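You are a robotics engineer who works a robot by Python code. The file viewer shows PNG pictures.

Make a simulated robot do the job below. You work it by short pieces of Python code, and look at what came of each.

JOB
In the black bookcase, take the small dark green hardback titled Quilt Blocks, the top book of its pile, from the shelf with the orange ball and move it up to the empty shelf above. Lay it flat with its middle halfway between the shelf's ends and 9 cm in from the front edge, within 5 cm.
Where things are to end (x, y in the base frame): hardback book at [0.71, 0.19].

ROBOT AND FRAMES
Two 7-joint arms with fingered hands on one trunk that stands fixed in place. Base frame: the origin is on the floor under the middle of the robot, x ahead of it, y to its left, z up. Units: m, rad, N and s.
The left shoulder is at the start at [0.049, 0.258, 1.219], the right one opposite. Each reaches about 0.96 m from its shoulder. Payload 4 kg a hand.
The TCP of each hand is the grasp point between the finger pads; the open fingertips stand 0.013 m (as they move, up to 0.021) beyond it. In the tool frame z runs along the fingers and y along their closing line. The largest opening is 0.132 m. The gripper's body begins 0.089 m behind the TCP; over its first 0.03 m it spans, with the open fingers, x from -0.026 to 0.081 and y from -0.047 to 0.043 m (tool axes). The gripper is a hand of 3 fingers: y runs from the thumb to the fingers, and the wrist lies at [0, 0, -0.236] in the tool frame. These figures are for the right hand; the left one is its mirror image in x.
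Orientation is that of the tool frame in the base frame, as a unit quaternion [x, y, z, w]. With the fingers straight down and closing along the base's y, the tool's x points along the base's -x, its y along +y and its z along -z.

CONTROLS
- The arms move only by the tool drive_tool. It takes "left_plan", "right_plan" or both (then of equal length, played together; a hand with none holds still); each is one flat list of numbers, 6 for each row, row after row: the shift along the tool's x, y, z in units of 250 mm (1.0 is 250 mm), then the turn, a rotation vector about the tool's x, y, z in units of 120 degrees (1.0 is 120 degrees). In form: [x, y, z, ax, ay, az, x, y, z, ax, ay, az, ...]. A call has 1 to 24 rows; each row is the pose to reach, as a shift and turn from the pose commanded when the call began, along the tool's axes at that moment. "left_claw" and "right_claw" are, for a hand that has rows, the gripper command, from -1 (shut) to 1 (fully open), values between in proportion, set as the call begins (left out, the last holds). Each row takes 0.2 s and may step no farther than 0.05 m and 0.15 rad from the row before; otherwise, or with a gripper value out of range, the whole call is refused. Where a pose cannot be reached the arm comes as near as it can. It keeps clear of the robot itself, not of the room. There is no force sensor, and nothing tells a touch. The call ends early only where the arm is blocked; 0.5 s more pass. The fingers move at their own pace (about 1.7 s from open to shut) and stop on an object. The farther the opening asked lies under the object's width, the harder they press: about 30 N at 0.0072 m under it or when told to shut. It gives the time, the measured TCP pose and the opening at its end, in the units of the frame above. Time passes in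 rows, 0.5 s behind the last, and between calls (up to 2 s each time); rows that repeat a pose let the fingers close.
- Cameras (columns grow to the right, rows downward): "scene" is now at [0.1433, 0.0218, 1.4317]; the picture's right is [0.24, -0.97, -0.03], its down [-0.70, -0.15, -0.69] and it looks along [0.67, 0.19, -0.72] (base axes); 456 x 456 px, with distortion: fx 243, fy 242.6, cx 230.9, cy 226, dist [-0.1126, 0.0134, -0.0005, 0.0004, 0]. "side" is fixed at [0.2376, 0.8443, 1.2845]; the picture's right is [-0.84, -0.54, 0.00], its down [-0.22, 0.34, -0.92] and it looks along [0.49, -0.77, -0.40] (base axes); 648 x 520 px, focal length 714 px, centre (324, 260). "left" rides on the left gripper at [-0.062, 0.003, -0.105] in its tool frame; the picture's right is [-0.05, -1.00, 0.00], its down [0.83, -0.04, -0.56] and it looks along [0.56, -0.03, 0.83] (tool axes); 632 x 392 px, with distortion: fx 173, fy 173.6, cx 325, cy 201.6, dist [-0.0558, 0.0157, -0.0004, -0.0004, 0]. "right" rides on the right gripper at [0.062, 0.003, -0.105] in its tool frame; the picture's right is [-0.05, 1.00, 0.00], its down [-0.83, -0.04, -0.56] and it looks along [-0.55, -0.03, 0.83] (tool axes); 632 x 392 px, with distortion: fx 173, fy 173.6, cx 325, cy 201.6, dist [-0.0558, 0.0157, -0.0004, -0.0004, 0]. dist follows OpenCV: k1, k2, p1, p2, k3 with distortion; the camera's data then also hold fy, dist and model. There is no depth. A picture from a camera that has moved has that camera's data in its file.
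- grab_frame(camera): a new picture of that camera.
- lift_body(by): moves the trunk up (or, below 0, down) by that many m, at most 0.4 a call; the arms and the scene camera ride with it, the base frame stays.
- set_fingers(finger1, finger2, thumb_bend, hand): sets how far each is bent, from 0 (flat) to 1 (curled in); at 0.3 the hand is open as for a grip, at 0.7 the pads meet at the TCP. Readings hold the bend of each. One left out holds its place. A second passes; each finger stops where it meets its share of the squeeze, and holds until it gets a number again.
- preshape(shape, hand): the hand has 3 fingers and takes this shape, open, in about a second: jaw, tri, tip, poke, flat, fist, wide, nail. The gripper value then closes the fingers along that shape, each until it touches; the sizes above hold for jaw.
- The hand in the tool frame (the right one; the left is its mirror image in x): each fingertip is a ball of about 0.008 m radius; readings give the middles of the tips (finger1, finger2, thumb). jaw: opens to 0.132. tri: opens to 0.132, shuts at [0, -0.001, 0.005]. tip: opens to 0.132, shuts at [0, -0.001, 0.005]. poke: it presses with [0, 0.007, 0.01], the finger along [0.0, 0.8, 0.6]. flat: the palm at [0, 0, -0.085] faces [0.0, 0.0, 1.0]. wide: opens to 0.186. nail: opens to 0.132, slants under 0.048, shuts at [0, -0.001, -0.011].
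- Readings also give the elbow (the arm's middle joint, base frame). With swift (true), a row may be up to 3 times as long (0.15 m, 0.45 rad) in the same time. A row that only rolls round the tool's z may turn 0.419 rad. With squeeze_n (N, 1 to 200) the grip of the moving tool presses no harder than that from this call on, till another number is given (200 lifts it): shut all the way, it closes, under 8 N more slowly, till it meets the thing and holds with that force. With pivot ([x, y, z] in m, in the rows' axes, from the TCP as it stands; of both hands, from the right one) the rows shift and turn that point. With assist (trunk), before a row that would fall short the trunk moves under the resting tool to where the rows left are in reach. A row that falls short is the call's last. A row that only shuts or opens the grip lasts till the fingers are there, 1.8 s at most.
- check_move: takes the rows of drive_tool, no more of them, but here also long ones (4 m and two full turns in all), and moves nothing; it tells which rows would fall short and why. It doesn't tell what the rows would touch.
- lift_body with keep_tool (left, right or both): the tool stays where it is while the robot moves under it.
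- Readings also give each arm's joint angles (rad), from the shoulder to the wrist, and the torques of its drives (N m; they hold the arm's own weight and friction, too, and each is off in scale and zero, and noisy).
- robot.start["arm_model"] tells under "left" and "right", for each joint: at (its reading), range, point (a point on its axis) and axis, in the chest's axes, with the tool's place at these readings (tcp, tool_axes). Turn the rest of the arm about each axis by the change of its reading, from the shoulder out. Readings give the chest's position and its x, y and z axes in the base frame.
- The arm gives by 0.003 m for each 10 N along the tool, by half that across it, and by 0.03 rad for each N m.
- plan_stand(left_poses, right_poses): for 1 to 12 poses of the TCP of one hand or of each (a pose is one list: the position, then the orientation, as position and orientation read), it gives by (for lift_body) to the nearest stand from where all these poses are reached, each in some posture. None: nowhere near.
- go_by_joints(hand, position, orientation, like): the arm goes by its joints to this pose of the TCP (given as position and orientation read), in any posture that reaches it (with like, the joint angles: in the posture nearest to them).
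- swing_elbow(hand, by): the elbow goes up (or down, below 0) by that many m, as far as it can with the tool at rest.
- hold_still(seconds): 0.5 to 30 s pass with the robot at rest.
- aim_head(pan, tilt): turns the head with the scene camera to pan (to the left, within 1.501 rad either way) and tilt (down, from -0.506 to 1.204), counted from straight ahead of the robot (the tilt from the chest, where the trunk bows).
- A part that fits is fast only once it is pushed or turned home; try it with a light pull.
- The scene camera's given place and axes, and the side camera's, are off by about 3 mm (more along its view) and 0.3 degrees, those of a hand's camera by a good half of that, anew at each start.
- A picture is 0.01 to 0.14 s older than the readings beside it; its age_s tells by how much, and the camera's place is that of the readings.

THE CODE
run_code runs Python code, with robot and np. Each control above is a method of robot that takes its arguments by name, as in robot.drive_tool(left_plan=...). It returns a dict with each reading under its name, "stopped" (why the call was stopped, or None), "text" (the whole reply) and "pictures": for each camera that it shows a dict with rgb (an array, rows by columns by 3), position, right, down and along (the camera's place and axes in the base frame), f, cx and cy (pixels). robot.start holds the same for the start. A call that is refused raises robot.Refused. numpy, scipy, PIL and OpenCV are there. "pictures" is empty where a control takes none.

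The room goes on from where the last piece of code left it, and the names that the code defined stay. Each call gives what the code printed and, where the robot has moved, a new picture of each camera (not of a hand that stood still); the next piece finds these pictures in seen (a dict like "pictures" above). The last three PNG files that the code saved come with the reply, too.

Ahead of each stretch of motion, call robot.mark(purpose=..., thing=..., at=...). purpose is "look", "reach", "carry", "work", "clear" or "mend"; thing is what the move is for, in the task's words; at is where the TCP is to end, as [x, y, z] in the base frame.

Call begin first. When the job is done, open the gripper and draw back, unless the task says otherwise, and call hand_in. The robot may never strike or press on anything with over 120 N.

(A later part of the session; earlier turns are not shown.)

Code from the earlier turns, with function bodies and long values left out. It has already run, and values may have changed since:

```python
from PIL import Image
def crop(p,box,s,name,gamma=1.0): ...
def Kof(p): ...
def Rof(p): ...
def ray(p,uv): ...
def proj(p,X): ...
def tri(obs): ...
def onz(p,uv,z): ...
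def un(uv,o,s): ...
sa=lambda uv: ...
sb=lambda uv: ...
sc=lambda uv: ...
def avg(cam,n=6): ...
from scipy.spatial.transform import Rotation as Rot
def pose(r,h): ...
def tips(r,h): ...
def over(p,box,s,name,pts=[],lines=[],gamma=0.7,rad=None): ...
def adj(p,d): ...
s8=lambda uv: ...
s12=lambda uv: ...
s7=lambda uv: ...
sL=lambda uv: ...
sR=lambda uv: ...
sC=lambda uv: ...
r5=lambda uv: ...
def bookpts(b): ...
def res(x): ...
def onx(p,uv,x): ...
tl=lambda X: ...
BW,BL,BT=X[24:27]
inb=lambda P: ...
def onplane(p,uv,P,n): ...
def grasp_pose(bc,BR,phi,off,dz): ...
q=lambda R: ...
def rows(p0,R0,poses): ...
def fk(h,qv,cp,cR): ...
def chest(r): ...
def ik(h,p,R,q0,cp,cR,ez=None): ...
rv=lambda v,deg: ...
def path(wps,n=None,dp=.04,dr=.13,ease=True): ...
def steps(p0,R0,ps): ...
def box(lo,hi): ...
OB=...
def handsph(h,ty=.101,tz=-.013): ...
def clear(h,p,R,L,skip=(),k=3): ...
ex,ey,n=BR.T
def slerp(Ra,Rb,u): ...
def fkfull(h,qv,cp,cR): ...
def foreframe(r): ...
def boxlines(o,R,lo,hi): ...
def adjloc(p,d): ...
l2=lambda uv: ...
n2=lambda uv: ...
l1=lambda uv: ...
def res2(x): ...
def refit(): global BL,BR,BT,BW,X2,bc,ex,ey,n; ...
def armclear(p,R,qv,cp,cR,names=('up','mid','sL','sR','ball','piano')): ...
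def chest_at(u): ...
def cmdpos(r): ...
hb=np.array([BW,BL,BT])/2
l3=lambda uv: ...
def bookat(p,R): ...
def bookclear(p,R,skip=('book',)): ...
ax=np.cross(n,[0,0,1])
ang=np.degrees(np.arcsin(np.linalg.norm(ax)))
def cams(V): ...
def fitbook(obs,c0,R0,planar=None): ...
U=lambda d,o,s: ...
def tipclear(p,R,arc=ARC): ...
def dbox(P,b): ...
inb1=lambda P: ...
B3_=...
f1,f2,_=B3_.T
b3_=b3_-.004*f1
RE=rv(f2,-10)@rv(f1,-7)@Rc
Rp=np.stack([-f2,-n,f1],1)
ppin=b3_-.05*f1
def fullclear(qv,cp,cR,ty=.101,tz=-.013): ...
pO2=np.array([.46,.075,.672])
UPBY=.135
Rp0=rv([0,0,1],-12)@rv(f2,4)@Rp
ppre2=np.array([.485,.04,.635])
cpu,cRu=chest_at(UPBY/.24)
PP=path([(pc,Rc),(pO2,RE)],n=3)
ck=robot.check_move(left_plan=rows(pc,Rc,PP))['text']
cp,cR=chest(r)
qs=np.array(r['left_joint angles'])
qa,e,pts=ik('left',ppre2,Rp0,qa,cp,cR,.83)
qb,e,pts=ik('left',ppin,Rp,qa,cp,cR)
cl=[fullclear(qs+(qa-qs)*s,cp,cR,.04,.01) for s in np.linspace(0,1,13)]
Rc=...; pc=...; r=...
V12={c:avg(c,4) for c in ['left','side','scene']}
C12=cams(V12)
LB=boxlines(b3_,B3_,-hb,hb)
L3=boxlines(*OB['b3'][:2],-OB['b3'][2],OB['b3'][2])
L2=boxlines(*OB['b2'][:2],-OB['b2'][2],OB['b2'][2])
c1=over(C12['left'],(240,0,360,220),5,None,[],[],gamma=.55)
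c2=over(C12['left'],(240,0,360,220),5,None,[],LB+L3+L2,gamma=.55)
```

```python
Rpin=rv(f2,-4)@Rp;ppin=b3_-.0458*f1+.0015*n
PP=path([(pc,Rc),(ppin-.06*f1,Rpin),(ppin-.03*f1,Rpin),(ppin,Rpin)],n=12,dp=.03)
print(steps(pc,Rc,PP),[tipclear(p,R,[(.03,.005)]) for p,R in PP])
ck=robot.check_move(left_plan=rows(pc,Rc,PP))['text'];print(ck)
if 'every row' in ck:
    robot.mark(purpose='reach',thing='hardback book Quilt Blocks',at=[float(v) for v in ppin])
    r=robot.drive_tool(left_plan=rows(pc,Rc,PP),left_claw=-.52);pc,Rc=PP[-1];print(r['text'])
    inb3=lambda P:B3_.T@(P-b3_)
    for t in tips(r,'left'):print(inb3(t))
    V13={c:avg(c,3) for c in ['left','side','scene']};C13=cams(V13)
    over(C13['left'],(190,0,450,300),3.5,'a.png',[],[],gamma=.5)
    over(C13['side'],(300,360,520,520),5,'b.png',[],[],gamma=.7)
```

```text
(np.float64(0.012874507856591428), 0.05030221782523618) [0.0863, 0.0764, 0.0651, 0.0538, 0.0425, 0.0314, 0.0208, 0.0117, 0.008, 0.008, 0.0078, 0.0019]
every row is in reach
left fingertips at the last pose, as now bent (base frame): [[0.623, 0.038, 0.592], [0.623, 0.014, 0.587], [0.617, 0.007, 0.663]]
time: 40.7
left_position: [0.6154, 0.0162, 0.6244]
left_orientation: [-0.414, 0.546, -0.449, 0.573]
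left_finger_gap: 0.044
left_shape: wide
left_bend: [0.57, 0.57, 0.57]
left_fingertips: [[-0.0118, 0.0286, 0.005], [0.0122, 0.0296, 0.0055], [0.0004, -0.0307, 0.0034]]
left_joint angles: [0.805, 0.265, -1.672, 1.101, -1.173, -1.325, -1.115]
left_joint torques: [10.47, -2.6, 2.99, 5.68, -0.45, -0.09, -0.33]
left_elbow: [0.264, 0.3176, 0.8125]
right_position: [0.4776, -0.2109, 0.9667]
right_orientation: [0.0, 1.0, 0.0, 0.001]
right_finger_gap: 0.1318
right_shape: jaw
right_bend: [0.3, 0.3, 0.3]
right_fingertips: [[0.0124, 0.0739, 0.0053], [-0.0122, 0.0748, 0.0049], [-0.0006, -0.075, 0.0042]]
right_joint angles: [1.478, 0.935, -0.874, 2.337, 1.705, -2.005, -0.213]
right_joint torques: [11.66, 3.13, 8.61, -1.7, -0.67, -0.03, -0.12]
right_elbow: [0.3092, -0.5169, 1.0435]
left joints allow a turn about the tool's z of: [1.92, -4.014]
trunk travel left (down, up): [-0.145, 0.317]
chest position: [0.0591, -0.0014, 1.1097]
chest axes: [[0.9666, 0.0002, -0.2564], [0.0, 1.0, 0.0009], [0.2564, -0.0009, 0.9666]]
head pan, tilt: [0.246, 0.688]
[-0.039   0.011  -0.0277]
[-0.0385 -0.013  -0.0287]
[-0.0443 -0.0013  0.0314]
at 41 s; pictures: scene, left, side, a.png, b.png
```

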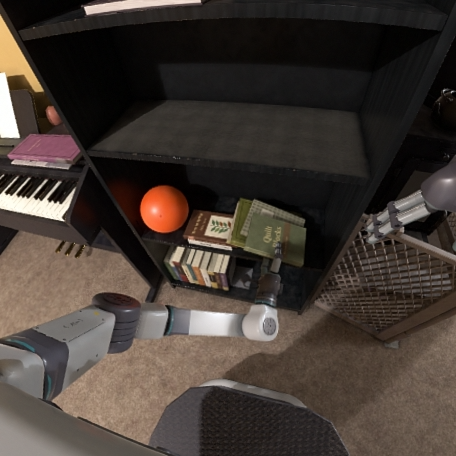

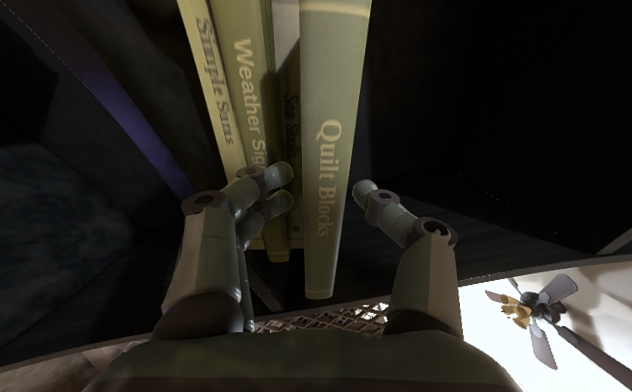

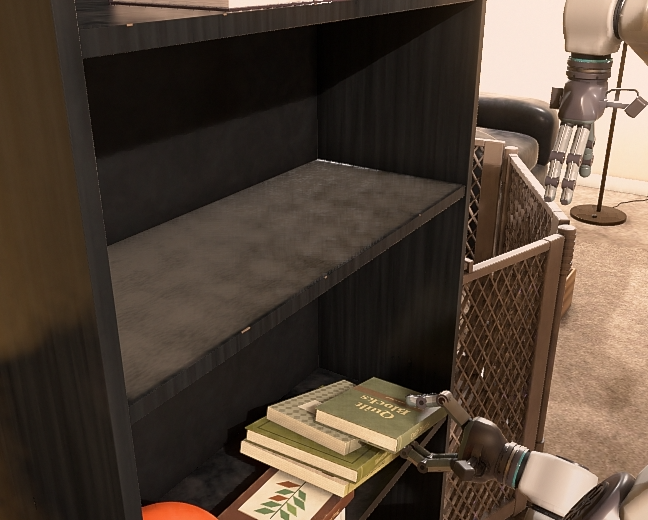

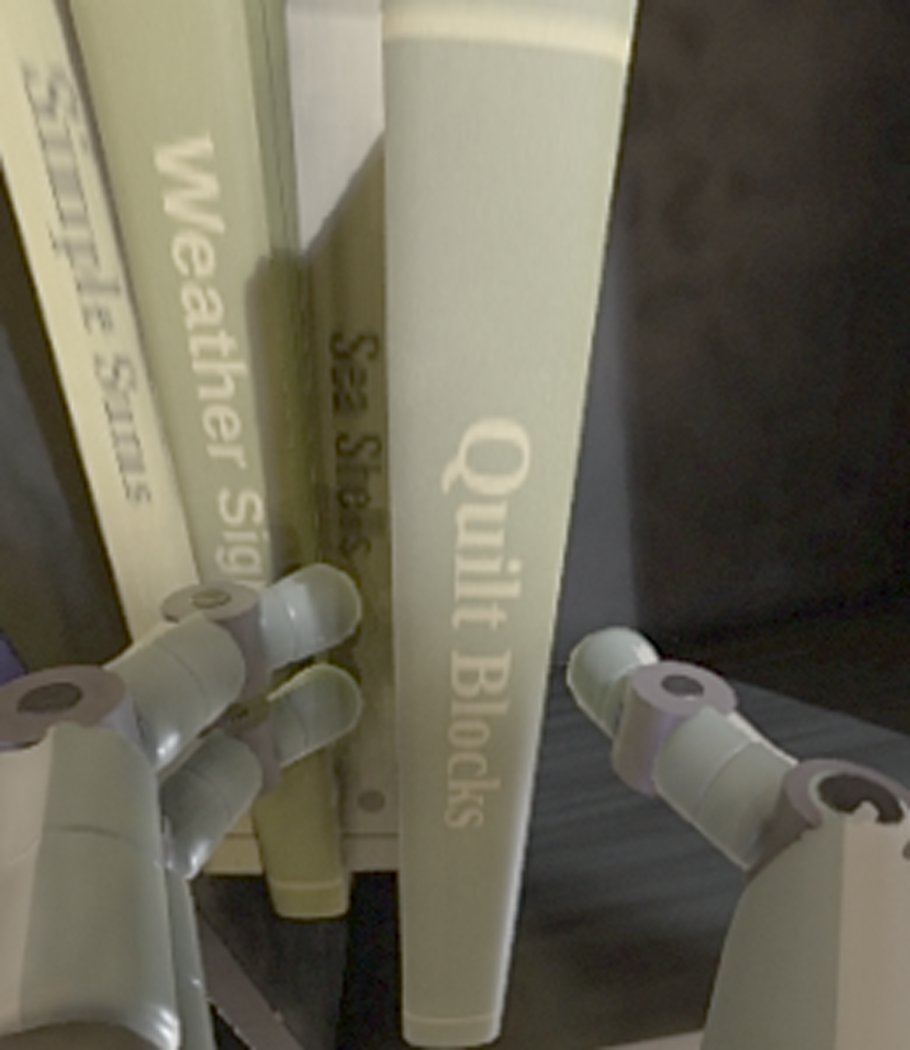

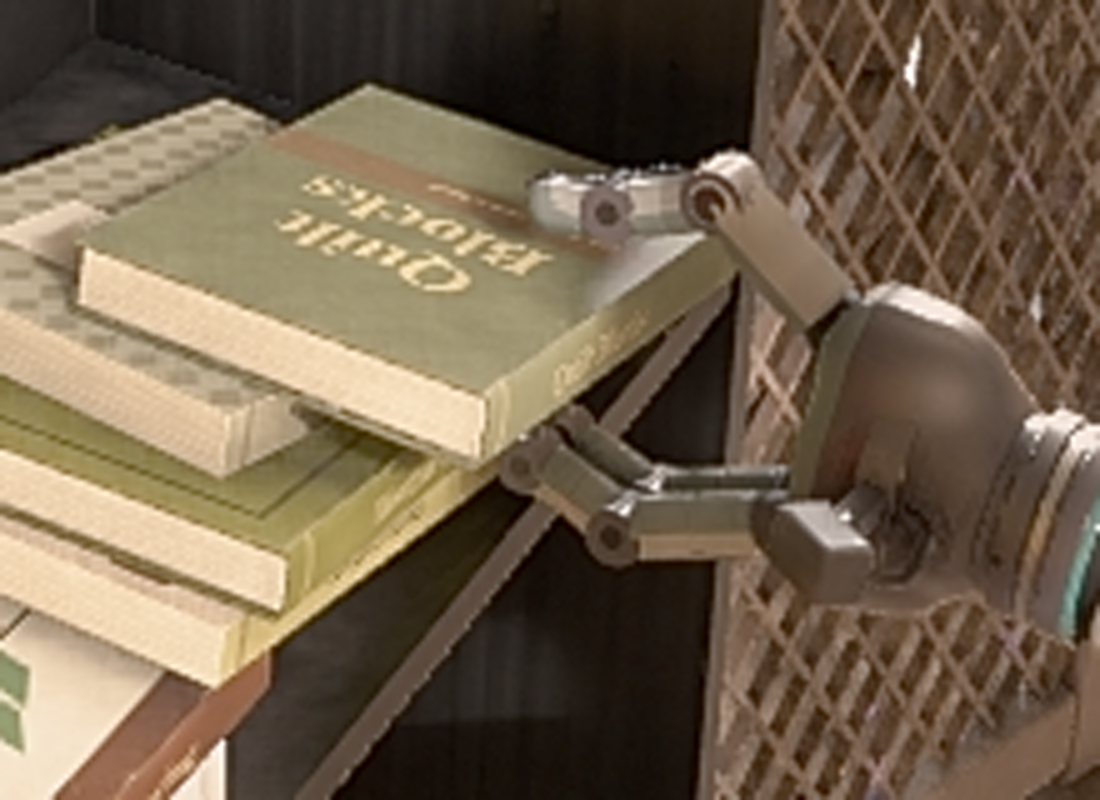

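```python
robot.mark(purpose='reach',thing='hardback book Quilt Blocks',at=[float(v) for v in pc])
r=robot.drive_tool(left_plan=[0.]*6,left_claw=-1);print(r['text'])
for t in tips(r,'left'):print(inb3(t))
V14={c:avg(c,3) for c in ['left','side','scene']};C14=cams(V14)
over(C14['left'],(190,0,450,300),3.5,'a.png',[],[],gamma=.5)
over(C14['side'],(300,360,520,520),5,'b.png',[],LB,gamma=.7)
```

```text
time: 42.4
left_position: [0.6158, 0.0155, 0.6238]
left_orientation: [-0.414, 0.547, -0.449, 0.572]
left_finger_gap: 0.0212
left_shape: wide
left_bend: [0.64, 0.64, 0.64]
left_fingertips: [[-0.0121, 0.0183, 0.0052], [0.0118, 0.018, 0.0052], [0.0001, -0.0168, 0.0036]]
left_joint angles: [0.805, 0.265, -1.672, 1.101, -1.173, -1.323, -1.115]
left_joint torques: [10.11, -2.43, 2.87, 7.25, -1.24, -0.62, -0.34]
left_elbow: [0.264, 0.3176, 0.8125]
right_position: [0.478, -0.2109, 0.9665]
right_orientation: [0.0, 1.0, 0.0, 0.001]
right_finger_gap: 0.1318
right_shape: jaw
right_bend: [0.3, 0.3, 0.3]
right_fingertips: [[0.0124, 0.0739, 0.0053], [-0.0122, 0.0748, 0.0049], [-0.0006, -0.075, 0.0042]]
right_joint angles: [1.478, 0.937, -0.874, 2.337, 1.705, -2.005, -0.213]
right_joint torques: [11.59, 3.05, 8.82, -1.44, -0.49, -0.1, -0.07]
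right_elbow: [0.3092, -0.5169, 1.0435]
left joints allow a turn about the tool's z of: [1.92, -4.014]
trunk travel left (down, up): [-0.145, 0.317]
chest position: [0.061, -0.0002, 1.11]
chest axes: [[0.9664, 0.0002, -0.257], [0.0, 1.0, 0.0009], [0.257, -0.0009, 0.9664]]
head pan, tilt: [0.246, 0.688]
[-0.0391  0.0105 -0.0178]
[-0.0392 -0.0134 -0.0176]
[-0.0428 -0.0018  0.0171]
at 42 s; pictures: scene, left, side, a.png, b.png
```

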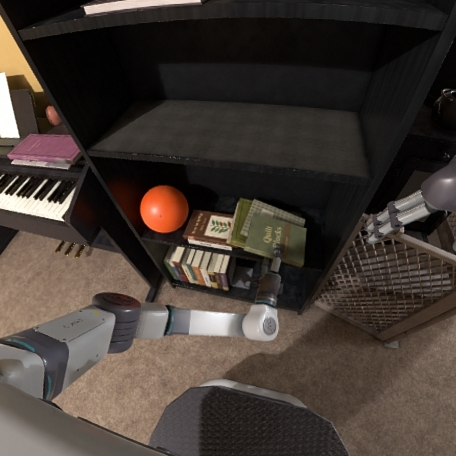

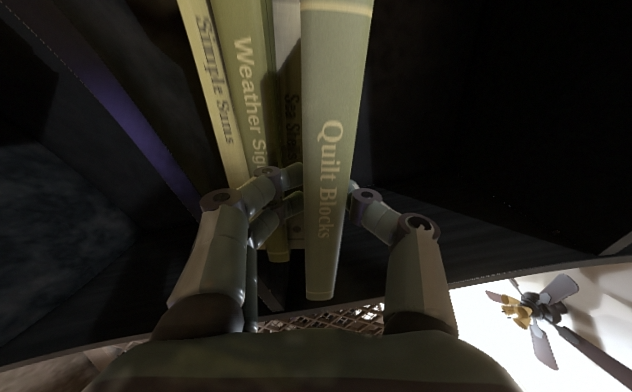

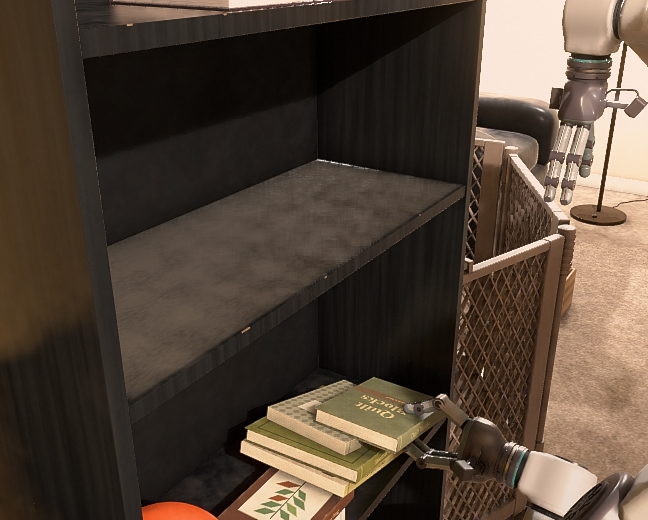

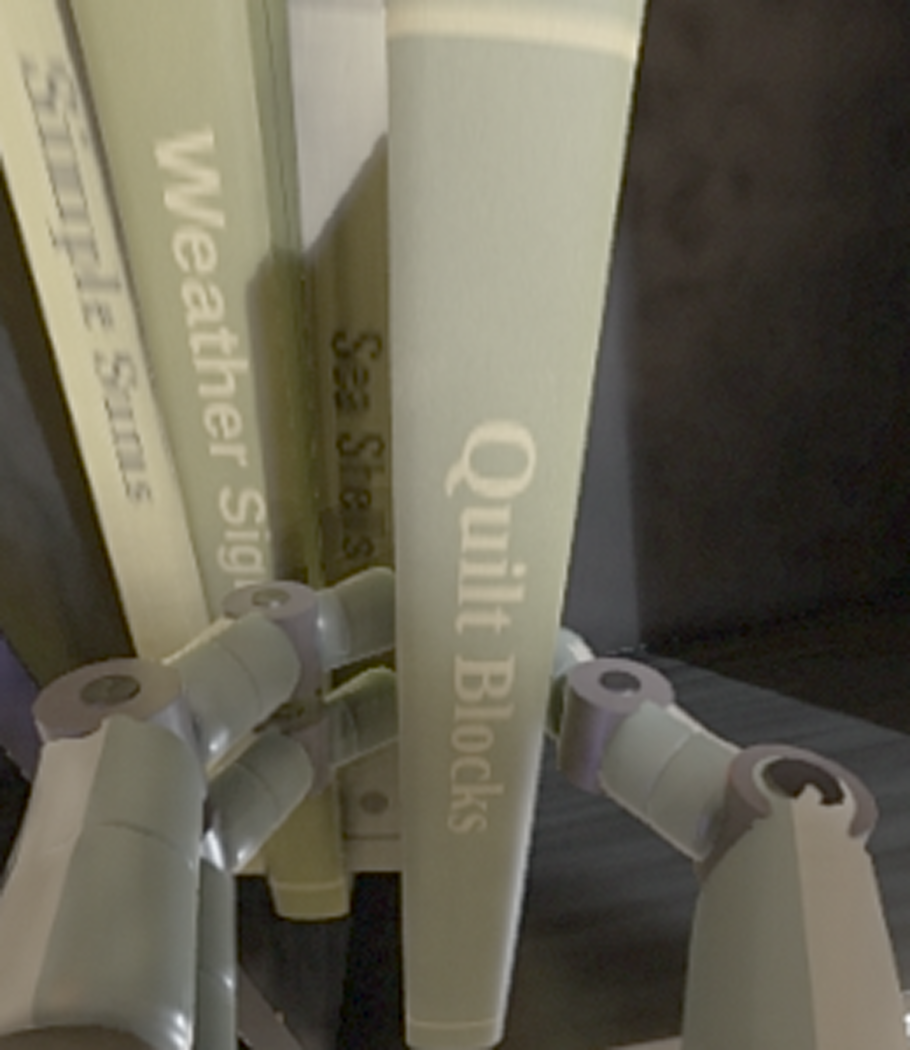

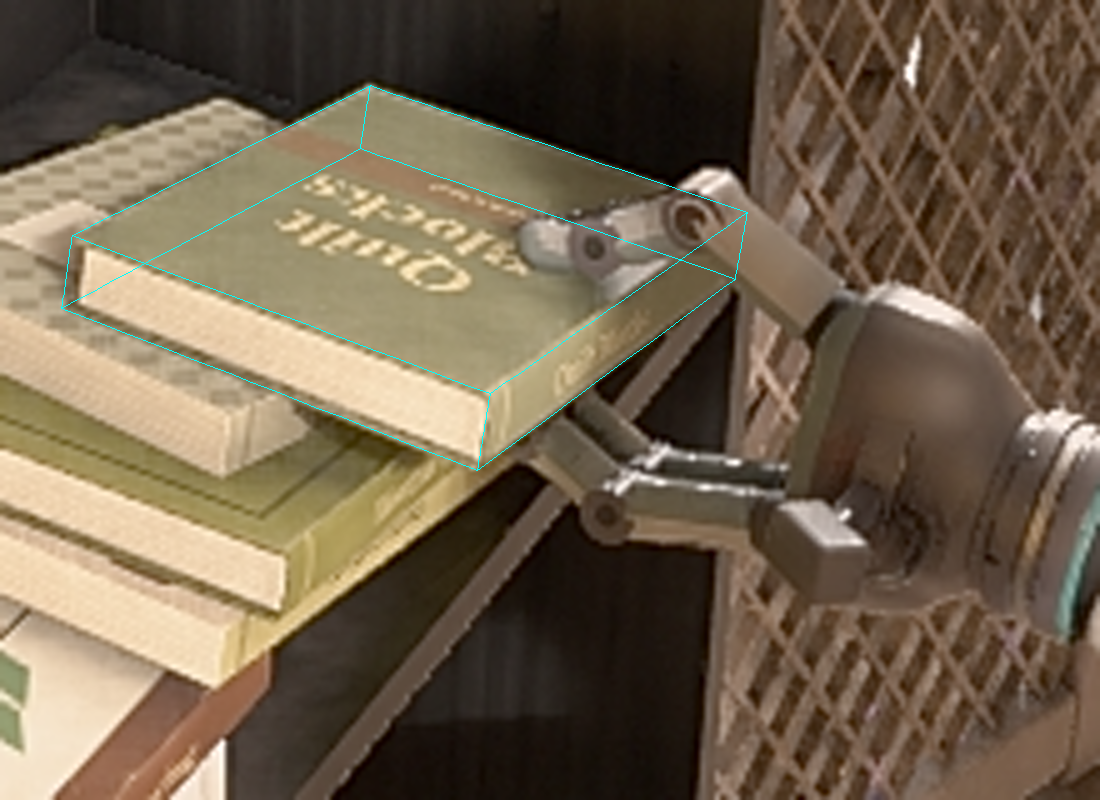

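```python
pm,Rm=pose(r,'left');Tb=(Rm.T@(b3_-pm),Rm.T@B3_)
Rlev=rv(ax,ang)@Rc
UP=path([(pc,Rc),(pc+.012*n,rv(f2,-2)@rv(ax,ang*.15)@Rc),(pc+[0,.004,.045],rv([0,1,0],-2)@Rlev)],n=7,dp=.015)
print([bookclear(p,R) for p,R in UP],steps(pc,Rc,UP))
robot.mark(purpose='carry',thing='hardback book Quilt Blocks',at=[float(v) for v in UP[-1][0]])
r=robot.drive_tool(left_plan=rows(pc,Rc,UP));pc,Rc=UP[-1];print(r['text'])
V15={c:avg(c,3) for c in ['left','side','scene']};C15=cams(V15)
LB=boxlines(*bookat(*pose(r,'left')),-hb,hb)
over(C15['left'],(190,0,450,320),3.2,'a.png',[],LB,gamma=.5)
over(C15['side'],(280,320,520,500),5,'b.png',[],LB,gamma=.7)
```

```text
[(0.007, 'b2'), (0.012, 'b2'), (0.016, 'b2'), (0.019, 'b2'), (0.021, 'b2'), (0.022, 'b2'), (0.022, 'b2')] (np.float64(0.007572838231837373), 0.054893288841217226)
time: 44.3
left_position: [0.6148, 0.0211, 0.6703]
left_orientation: [0.472, -0.473, 0.527, -0.526]
left_finger_gap: 0.0213
left_shape: wide
left_bend: [0.64, 0.64, 0.64]
left_fingertips: [[-0.0121, 0.0183, 0.0052], [0.0118, 0.018, 0.0052], [0.0001, -0.0168, 0.0036]]
left_joint angles: [0.822, 0.326, -1.646, 1.248, -1.182, -1.367, -0.944]
left_joint torques: [11.68, -3.04, 4.06, 8.16, -2.15, -0.93, -0.31]
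left_elbow: [0.2677, 0.3355, 0.8212]
right_position: [0.478, -0.2109, 0.9665]
right_orientation: [0.0, 1.0, 0.0, 0.001]
right_finger_gap: 0.1318
right_shape: jaw
right_bend: [0.3, 0.3, 0.3]
right_fingertips: [[0.0124, 0.0739, 0.0053], [-0.0122, 0.0748, 0.0049], [-0.0006, -0.075, 0.0042]]
right_joint angles: [1.478, 0.937, -0.874, 2.339, 1.707, -2.005, -0.213]
right_joint torques: [11.28, 2.5, 8.72, -1.68, -0.6, -0.1, -0.14]
right_elbow: [0.3061, -0.5201, 1.0451]
left joints allow a turn about the tool's z of: [2.094, -3.84]
trunk travel left (down, up): [-0.145, 0.317]
chest position: [0.0611, -0.0001, 1.11]
chest axes: [[0.9664, 0.0002, -0.2571], [0.0, 1.0, 0.0008], [0.2571, -0.0008, 0.9664]]
head pan, tilt: [0.246, 0.688]
at 44 s; pictures: scene, left, side, a.png, b.png
```

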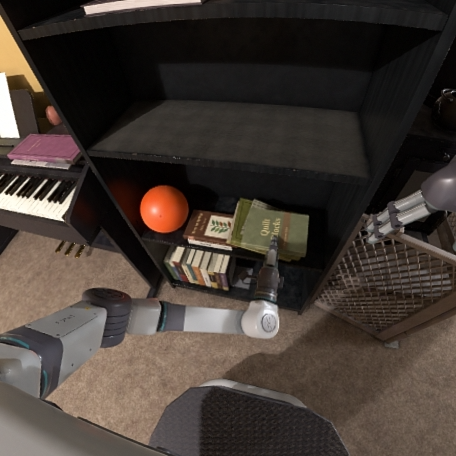

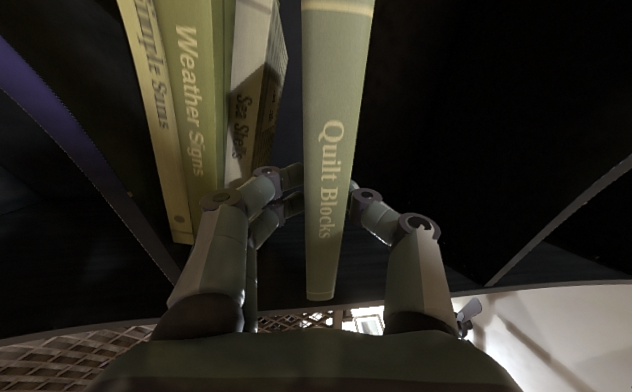

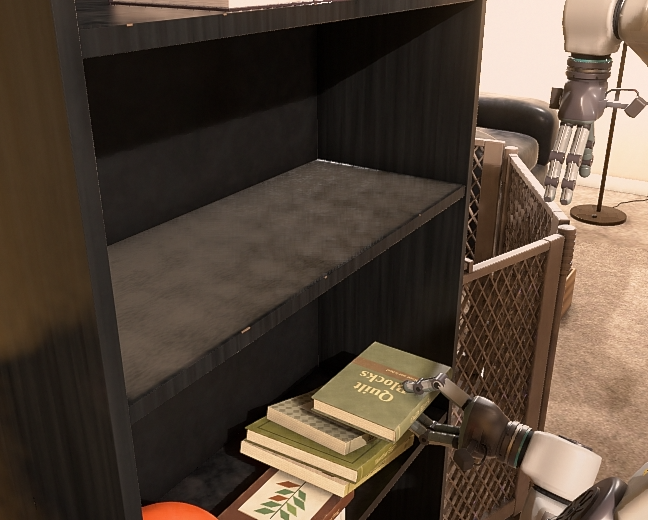

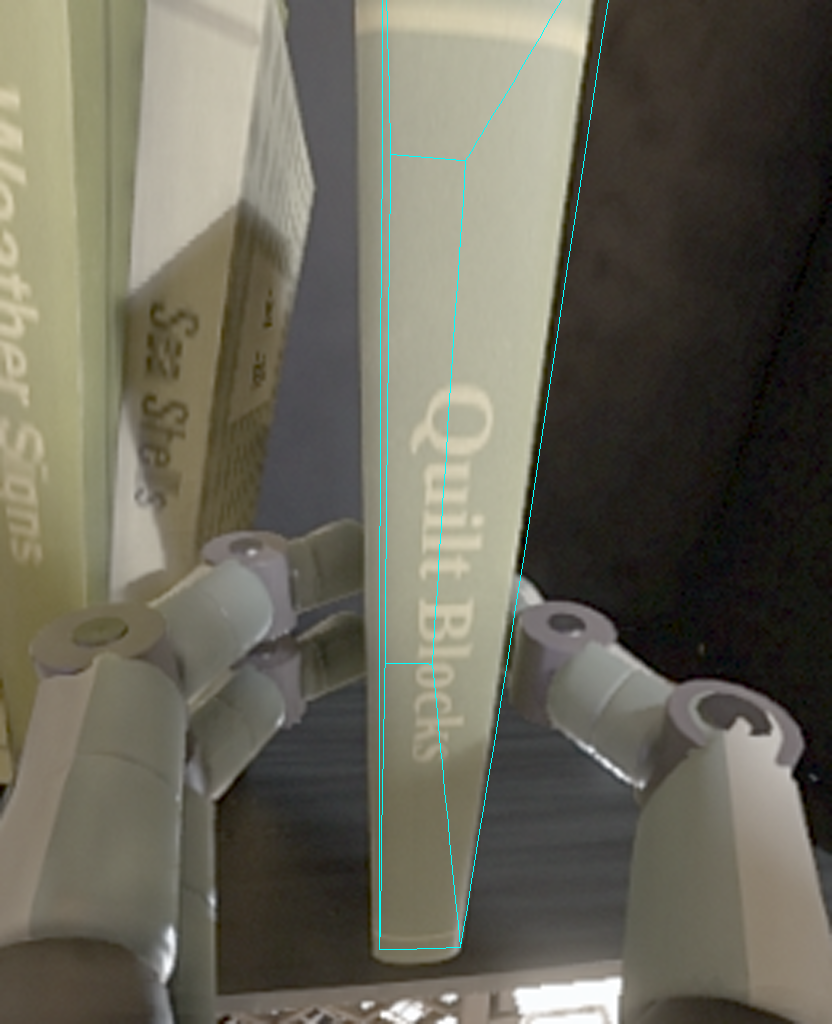

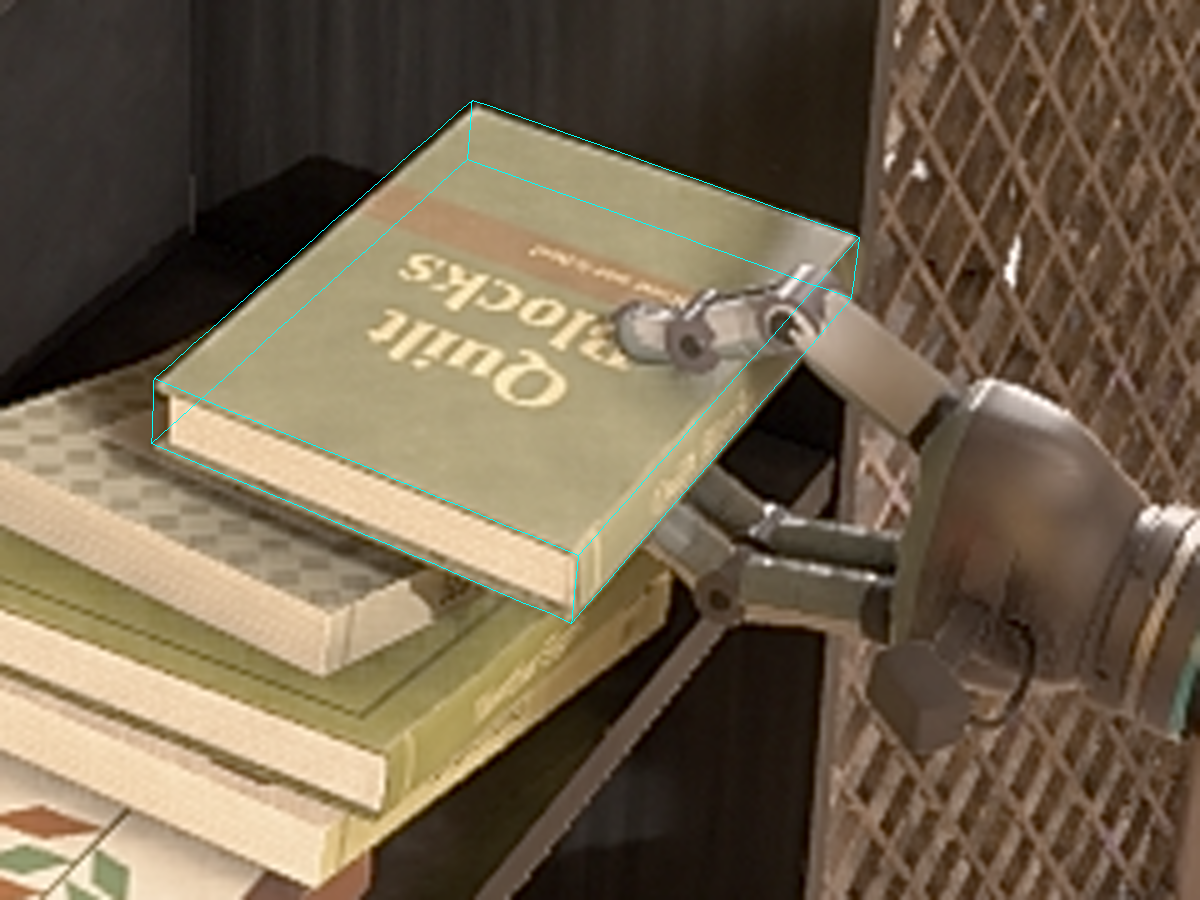

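```python
OB.pop('book',None)
pOut=np.array([.478,.18,.82])
PP=path([(pc,Rc),(np.array([.57,.06,.705]),Rc),(np.array([.505,.13,.765]),Rc),(pOut,Rc)],n=13,dp=.03)
print([bookclear(p,R) for p,R in PP],steps(pc,Rc,PP),bookclear(pOut+[0,0,.12],Rc))
ck=robot.check_move(left_plan=rows(pc,Rc,PP))['text'];print(ck)
if 'every row' in ck:
    robot.mark(purpose='carry',thing='hardback book Quilt Blocks',at=[.478,.18,.995])
    r=robot.drive_tool(left_plan=rows(pc,Rc,PP));pc,Rc=PP[-1];print(r['text'])
    g=robot.grab_frame(camera='left')['pictures']['left']
    dif=np.abs(g['rgb'][0:300,305:345].astype(float)-V15['left']['rgb'][0:300,305:345]).mean();print('dif',dif)
    if r['stopped'] is None and abs(r['left_finger_gap']-.0213)<.002 and np.linalg.norm(np.array(r['left_position'])-pOut)<.008:
        r=robot.lift_body(by=.175);print(r['text'])
```

```text
[(0.026, 'b2'), (0.034, 'b2'), (0.047, 'b2'), (0.059, 'b2'), (0.07, 'b2'), (0.082, 'b2'), (0.095, 'b2'), (0.11, 'b2'), (0.125, 'b2'), (0.136, 'mid'), (0.122, 'mid'), (0.11, 'mid'), (0.102, 'mid')] (np.float64(0.022606037379121362), 1.812791665771898e-16) (0.03, 'mid')
every row is in reach
left fingertips at the last pose, as now bent (base frame): [[0.485, 0.192, 0.803], [0.485, 0.168, 0.803], [0.479, 0.18, 0.837]]
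time: 47.4
left_position: [0.4777, 0.1805, 0.8218]
left_orientation: [0.472, -0.473, 0.527, -0.526]
left_finger_gap: 0.0213
left_shape: wide
left_bend: [0.64, 0.65, 0.64]
left_fingertips: [[-0.0121, 0.0183, 0.0052], [0.0118, 0.018, 0.0052], [0.0001, -0.0168, 0.0036]]
left_joint angles: [0.761, 1.021, -1.684, 2.15, -1.278, -1.496, -1.127]
left_joint torques: [6.88, 4.23, 3.28, 10.4, -2.66, -0.69, -0.37]
left_elbow: [0.1896, 0.5311, 0.9245]
right_position: [0.4773, -0.2095, 0.9667]
right_orientation: [0.0, 1.0, 0.0, 0.001]
right_finger_gap: 0.1318
right_shape: jaw
right_bend: [0.3, 0.3, 0.3]
right_fingertips: [[0.0124, 0.0739, 0.0053], [-0.0122, 0.0748, 0.0049], [-0.0006, -0.075, 0.0042]]
right_joint angles: [1.48, 0.935, -0.874, 2.335, 1.705, -2.005, -0.215]
right_joint torques: [12.23, 2.62, 8.79, -1.69, -0.54, -0.09, -0.11]
right_elbow: [0.3084, -0.5171, 1.0445]
left joints allow a turn about the tool's z of: [1.92, -4.189]
trunk travel left (down, up): [-0.145, 0.317]
chest position: [0.0595, 0.0003, 1.1094]
chest axes: [[0.9664, 0.0, -0.257], [0.0, 1.0, -0.0001], [0.257, 0.0001, 0.9664]]
head pan, tilt: [0.246, 0.688]
dif 17.573675925925926
time: 50.1
left_position: [0.4794, 0.181, 0.993]
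left_orientation: [0.474, -0.475, 0.524, -0.524]
left_finger_gap: 0.0213
left_shape: wide
left_bend: [0.64, 0.65, 0.64]
left_fingertips: [[-0.0121, 0.0183, 0.0052], [0.0118, 0.018, 0.0052], [0.0001, -0.0168, 0.0036]]
left_joint angles: [0.206, 0.89, -1.147, 1.984, -1.342, -1.162, -1.15]
left_joint torques: [7.73, 4.88, 4.07, 12.09, -2.11, -0.59, -0.32]
left_elbow: [0.0756, 0.5042, 1.0631]
right_position: [0.4793, -0.2113, 1.1406]
right_orientation: [0.0, 1.0, 0.0, -0.002]
right_finger_gap: 0.1318
right_shape: jaw
right_bend: [0.3, 0.3, 0.3]
right_fingertips: [[0.0124, 0.0739, 0.0053], [-0.0122, 0.0748, 0.0049], [-0.0006, -0.075, 0.0042]]
right_joint angles: [1.258, 0.829, -0.93, 2.124, 1.548, -2.007, -0.361]
right_joint torques: [13.91, 2.33, 9.91, 0.16, -0.54, -0.19, -0.08]
right_elbow: [0.2647, -0.4935, 1.224]
trunk travel left (down, up): [-0.32, 0.142]
chest position: [-0.0083, -0.0006, 1.2948]
chest axes: [[0.9985, 0.0, -0.0553], [0.0, 1.0, -0.0001], [0.0553, 0.0001, 0.9985]]
head pan, tilt: [0.246, 0.688]
at 50 s; pictures: scene, right, left, side
```

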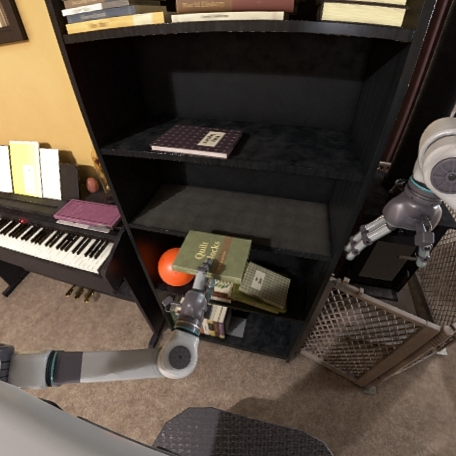

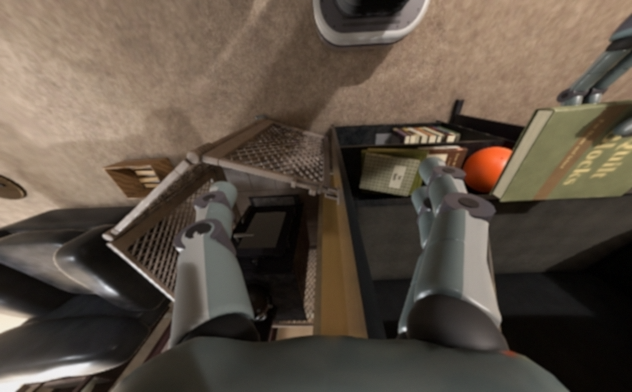

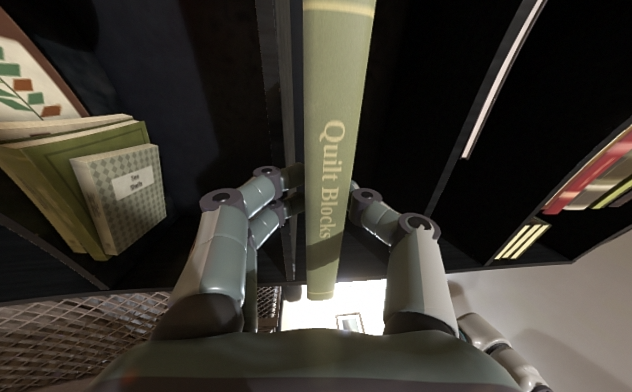

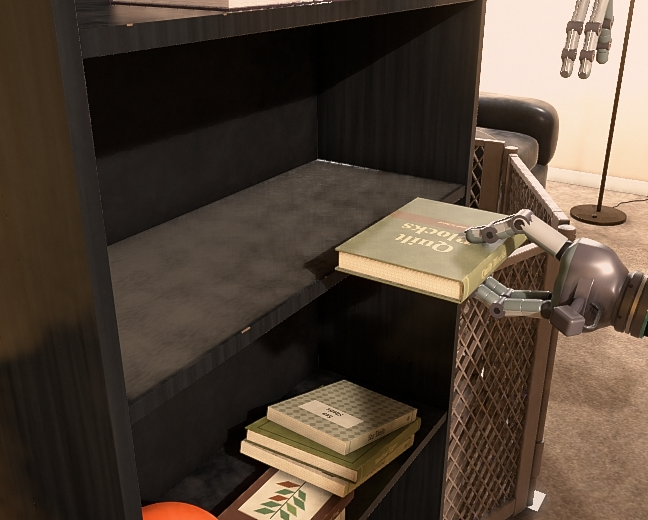

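```python
V16={c:avg(c,4) for c in ['left','side','scene','right']};C16=cams(V16)
cb,Rb=bookat(*pose(r,'left'));print(cb,Rb)
LB=boxlines(cb,Rb,-hb,hb)
xf,xb,yr,yl,z1,z2,yawc=X2[27:34]
SH=boxlines(np.zeros(3),np.eye(3),[xf,yr,z2-.018],[xb,yl,z2])
over(C16['side'],(240,150,600,400),3.5,'a.png',[],LB+SH,gamma=.7)
c1=over(C16['left'],(240,0,340,310),3.5,None,[],[],gamma=.45);c2=over(C16['left'],(240,0,340,310),3.5,None,[],SH,gamma=.45)
Image.fromarray(np.hstack([c1,c2])).save('b.png')
over(C16['scene'],(110,165,350,310),5,'c.png',[],LB+SH,gamma=.5)
```

```text
[0.5248 0.1827 0.9946] [[ 0.9993 -0.0012 -0.0386]
 [ 0.0012  1.      0.0009]
 [ 0.0386 -0.0009  0.9993]]
at 50 s; pictures: a.png, b.png, c.png
```

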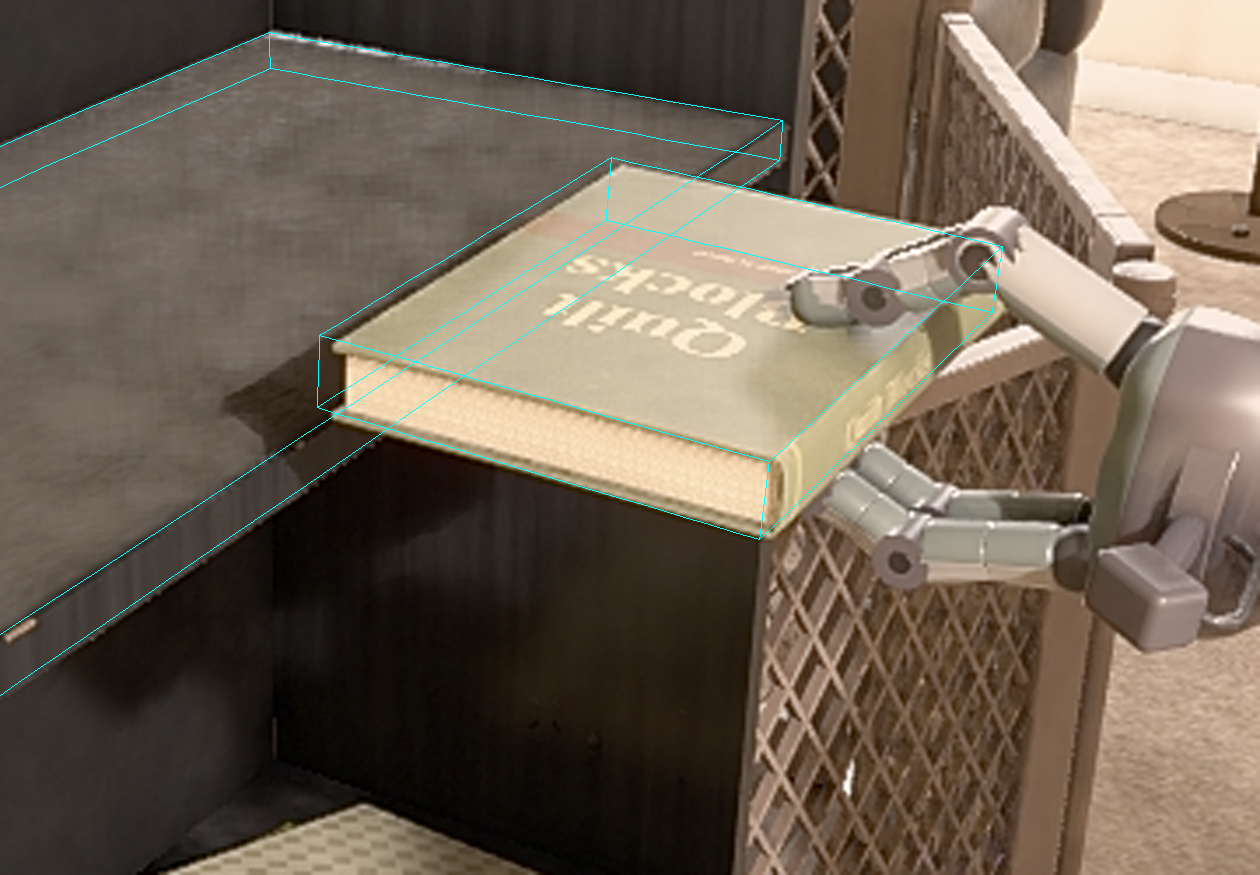

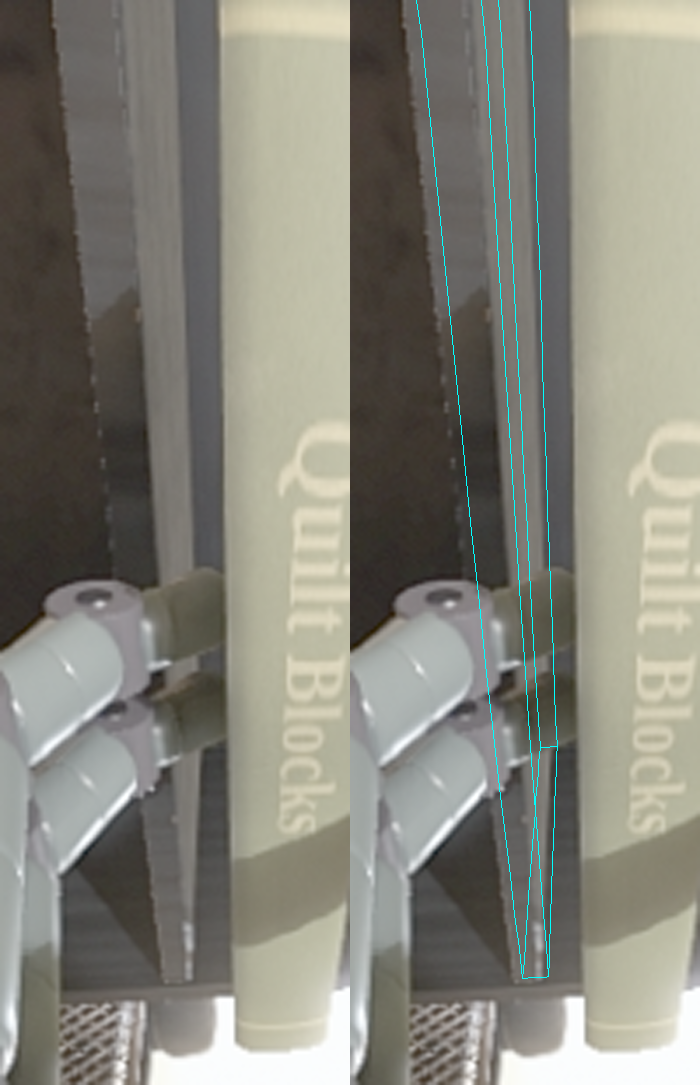

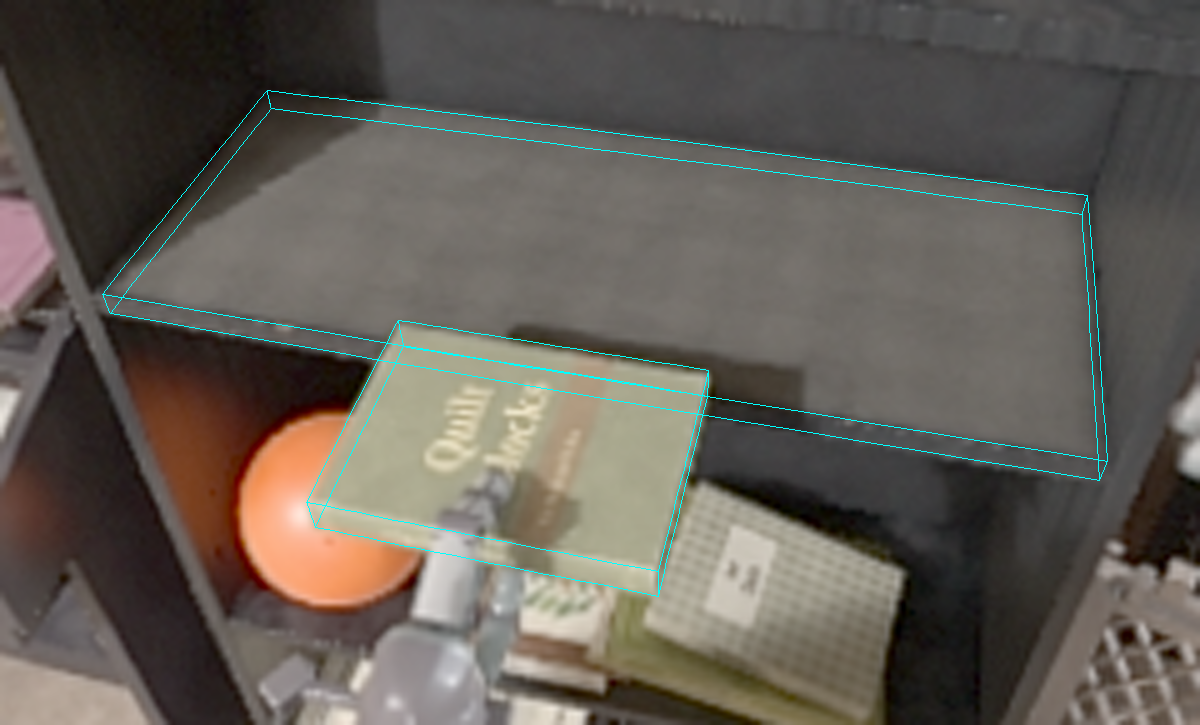

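```python
cb2,Rb2=fitbook([(C16['side'],U(dict(A=(620,165),B=(1001,247),C=(775,460),c=(768,537),D=(332,344),d=(331,416)),(240,150),3.5),.6),(C16['scene'],U(dict(A=(709,372),B=(661,573),C=(307,503),D=(398,323)),(110,165),5),.7)],cb,Rb)
pm,Rm=pose(r,'left');pcm=cmdpos(r);print(cb2,Rb2,pm,pcm)
Tb=(Rm.T@(cb2-pm),Rm.T@Rb2)
bt=np.array([xf+.021,.187,.9525+BT/2])
Rt=Tb[1].T;pt=bt-Rt@Tb[0];print('tcp',pt,'turn',np.degrees(Rot.from_matrix(Rt@Rm.T).as_rotvec()),'lower tips',[pt+Rt@t for t in r['left_fingertips']])
# rows relative to the measured pose (the command differs from it only by the steady sag)
PP=path([(pm,Rm),(pt+[-.03,0,.02],Rt),(pt+[-.004,0,.011],Rt),(pt+[0,0,.002],Rt),(pt,Rt)],n=12,dp=.025)
print([bookclear(p,R)[0] for p,R in PP],steps(pm,Rm,PP))
ck=robot.check_move(left_plan=rows(pm,Rm,PP))['text'];print(ck)
```

```text
rms 0.967867361044525
[0.5233 0.1805 0.9929] [[ 0.9998 -0.006  -0.0205]
 [ 0.0059  1.     -0.0026]
 [ 0.0205  0.0025  0.9998]] [0.4794 0.181  0.993 ] [0.4777 0.1799 0.9953]
tcp [0.6029 0.1878 0.965 ] turn [-0.1474  1.1743 -0.3405] lower tips [array([0.6096, 0.1998, 0.9472]), array([0.6094, 0.1759, 0.9475]), array([0.6052, 0.1877, 0.982 ])]
[0.037, 0.031, 0.027, 0.026, 0.025, 0.023, 0.021, 0.019, 0.016, 0.011, 0.001, -0.0] (np.float64(0.013928521986728152), 0.0042221399344808805)
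every row is in reach
left fingertips at the last pose, as now bent (base frame): [[0.608, 0.199, 0.95], [0.608, 0.175, 0.95], [0.603, 0.187, 0.985]]
at 50 s; pictures: scene, side
```

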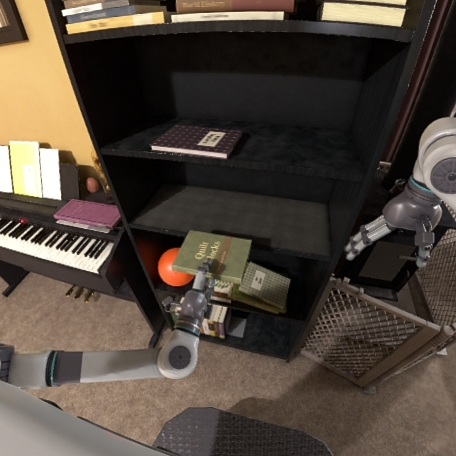

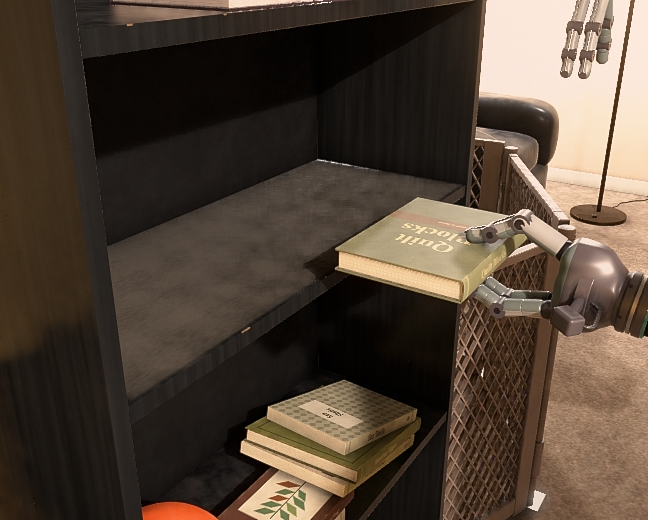

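```python
PP=path([(pcm,Rc),(pt+[-.03,0,.02],Rt),(pt+[-.004,0,.011],Rt),(pt+[0,0,.003],Rt),(pt+[0,0,-.0005],Rt)],n=13,dp=.02)
robot.mark(purpose='carry',thing='hardback book Quilt Blocks',at=[float(v) for v in pt])
r=robot.drive_tool(left_plan=rows(pcm,Rc,PP));pc,Rc=PP[-1];print(r['text'])
V17={c:avg(c,3) for c in ['left','side','scene']};C17=cams(V17)
cb,Rb=bookat(*pose(r,'left'));print(cb,Rb)
over(C17['side'],(180,170,520,360),3.6,'a.png',[],[],gamma=.7)
over(C17['left'],(190,0,450,320),3.2,'b.png',[],[],gamma=.45)
over(C17['scene'],(110,165,350,310),5,'c.png',[],boxlines(cb,Rb,-hb,hb)+SH,gamma=.5)
```

```text
time: 53.0
left_position: [0.6036, 0.189, 0.965]
left_orientation: [0.478, -0.482, 0.521, -0.518]
left_finger_gap: 0.0213
left_shape: wide
left_bend: [0.64, 0.65, 0.64]
left_fingertips: [[-0.0121, 0.0183, 0.0052], [0.0118, 0.018, 0.0052], [0.0001, -0.0168, 0.0036]]
left_joint angles: [0.393, 0.738, -1.086, 1.655, -1.276, -0.939, -1.059]
left_joint torques: [11.17, 3.8, 5.5, 10.62, -1.62, -0.63, -0.33]
left_elbow: [0.132, 0.4663, 1.0416]
right_position: [0.4787, -0.2095, 1.1424]
right_orientation: [0.0, 1.0, 0.0, -0.002]
right_finger_gap: 0.1318
right_shape: jaw
right_bend: [0.3, 0.3, 0.3]
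right_fingertips: [[0.0124, 0.0739, 0.0053], [-0.0122, 0.0748, 0.0049], [-0.0006, -0.075, 0.0042]]
right_joint angles: [1.26, 0.829, -0.929, 2.126, 1.55, -2.011, -0.358]
right_joint torques: [13.46, 2.56, 9.66, -0.08, -0.57, -0.1, -0.09]
right_elbow: [0.2651, -0.4899, 1.2221]
left joints allow a turn about the tool's z of: [2.094, -4.014]
trunk travel left (down, up): [-0.32, 0.142]
chest position: [-0.0078, -0.0007, 1.2948]
chest axes: [[0.9985, 0.0, -0.0556], [0.0, 1.0, -0.0001], [0.0556, 0.0001, 0.9985]]
head pan, tilt: [0.246, 0.688]
[0.6474 0.1882 0.964 ] [[ 1.      0.0001 -0.0004]
 [-0.0001  1.     -0.0029]
 [ 0.0004  0.0029  1.    ]]
at 53 s; pictures: scene, left, side, a.png, b.png, c.png
```

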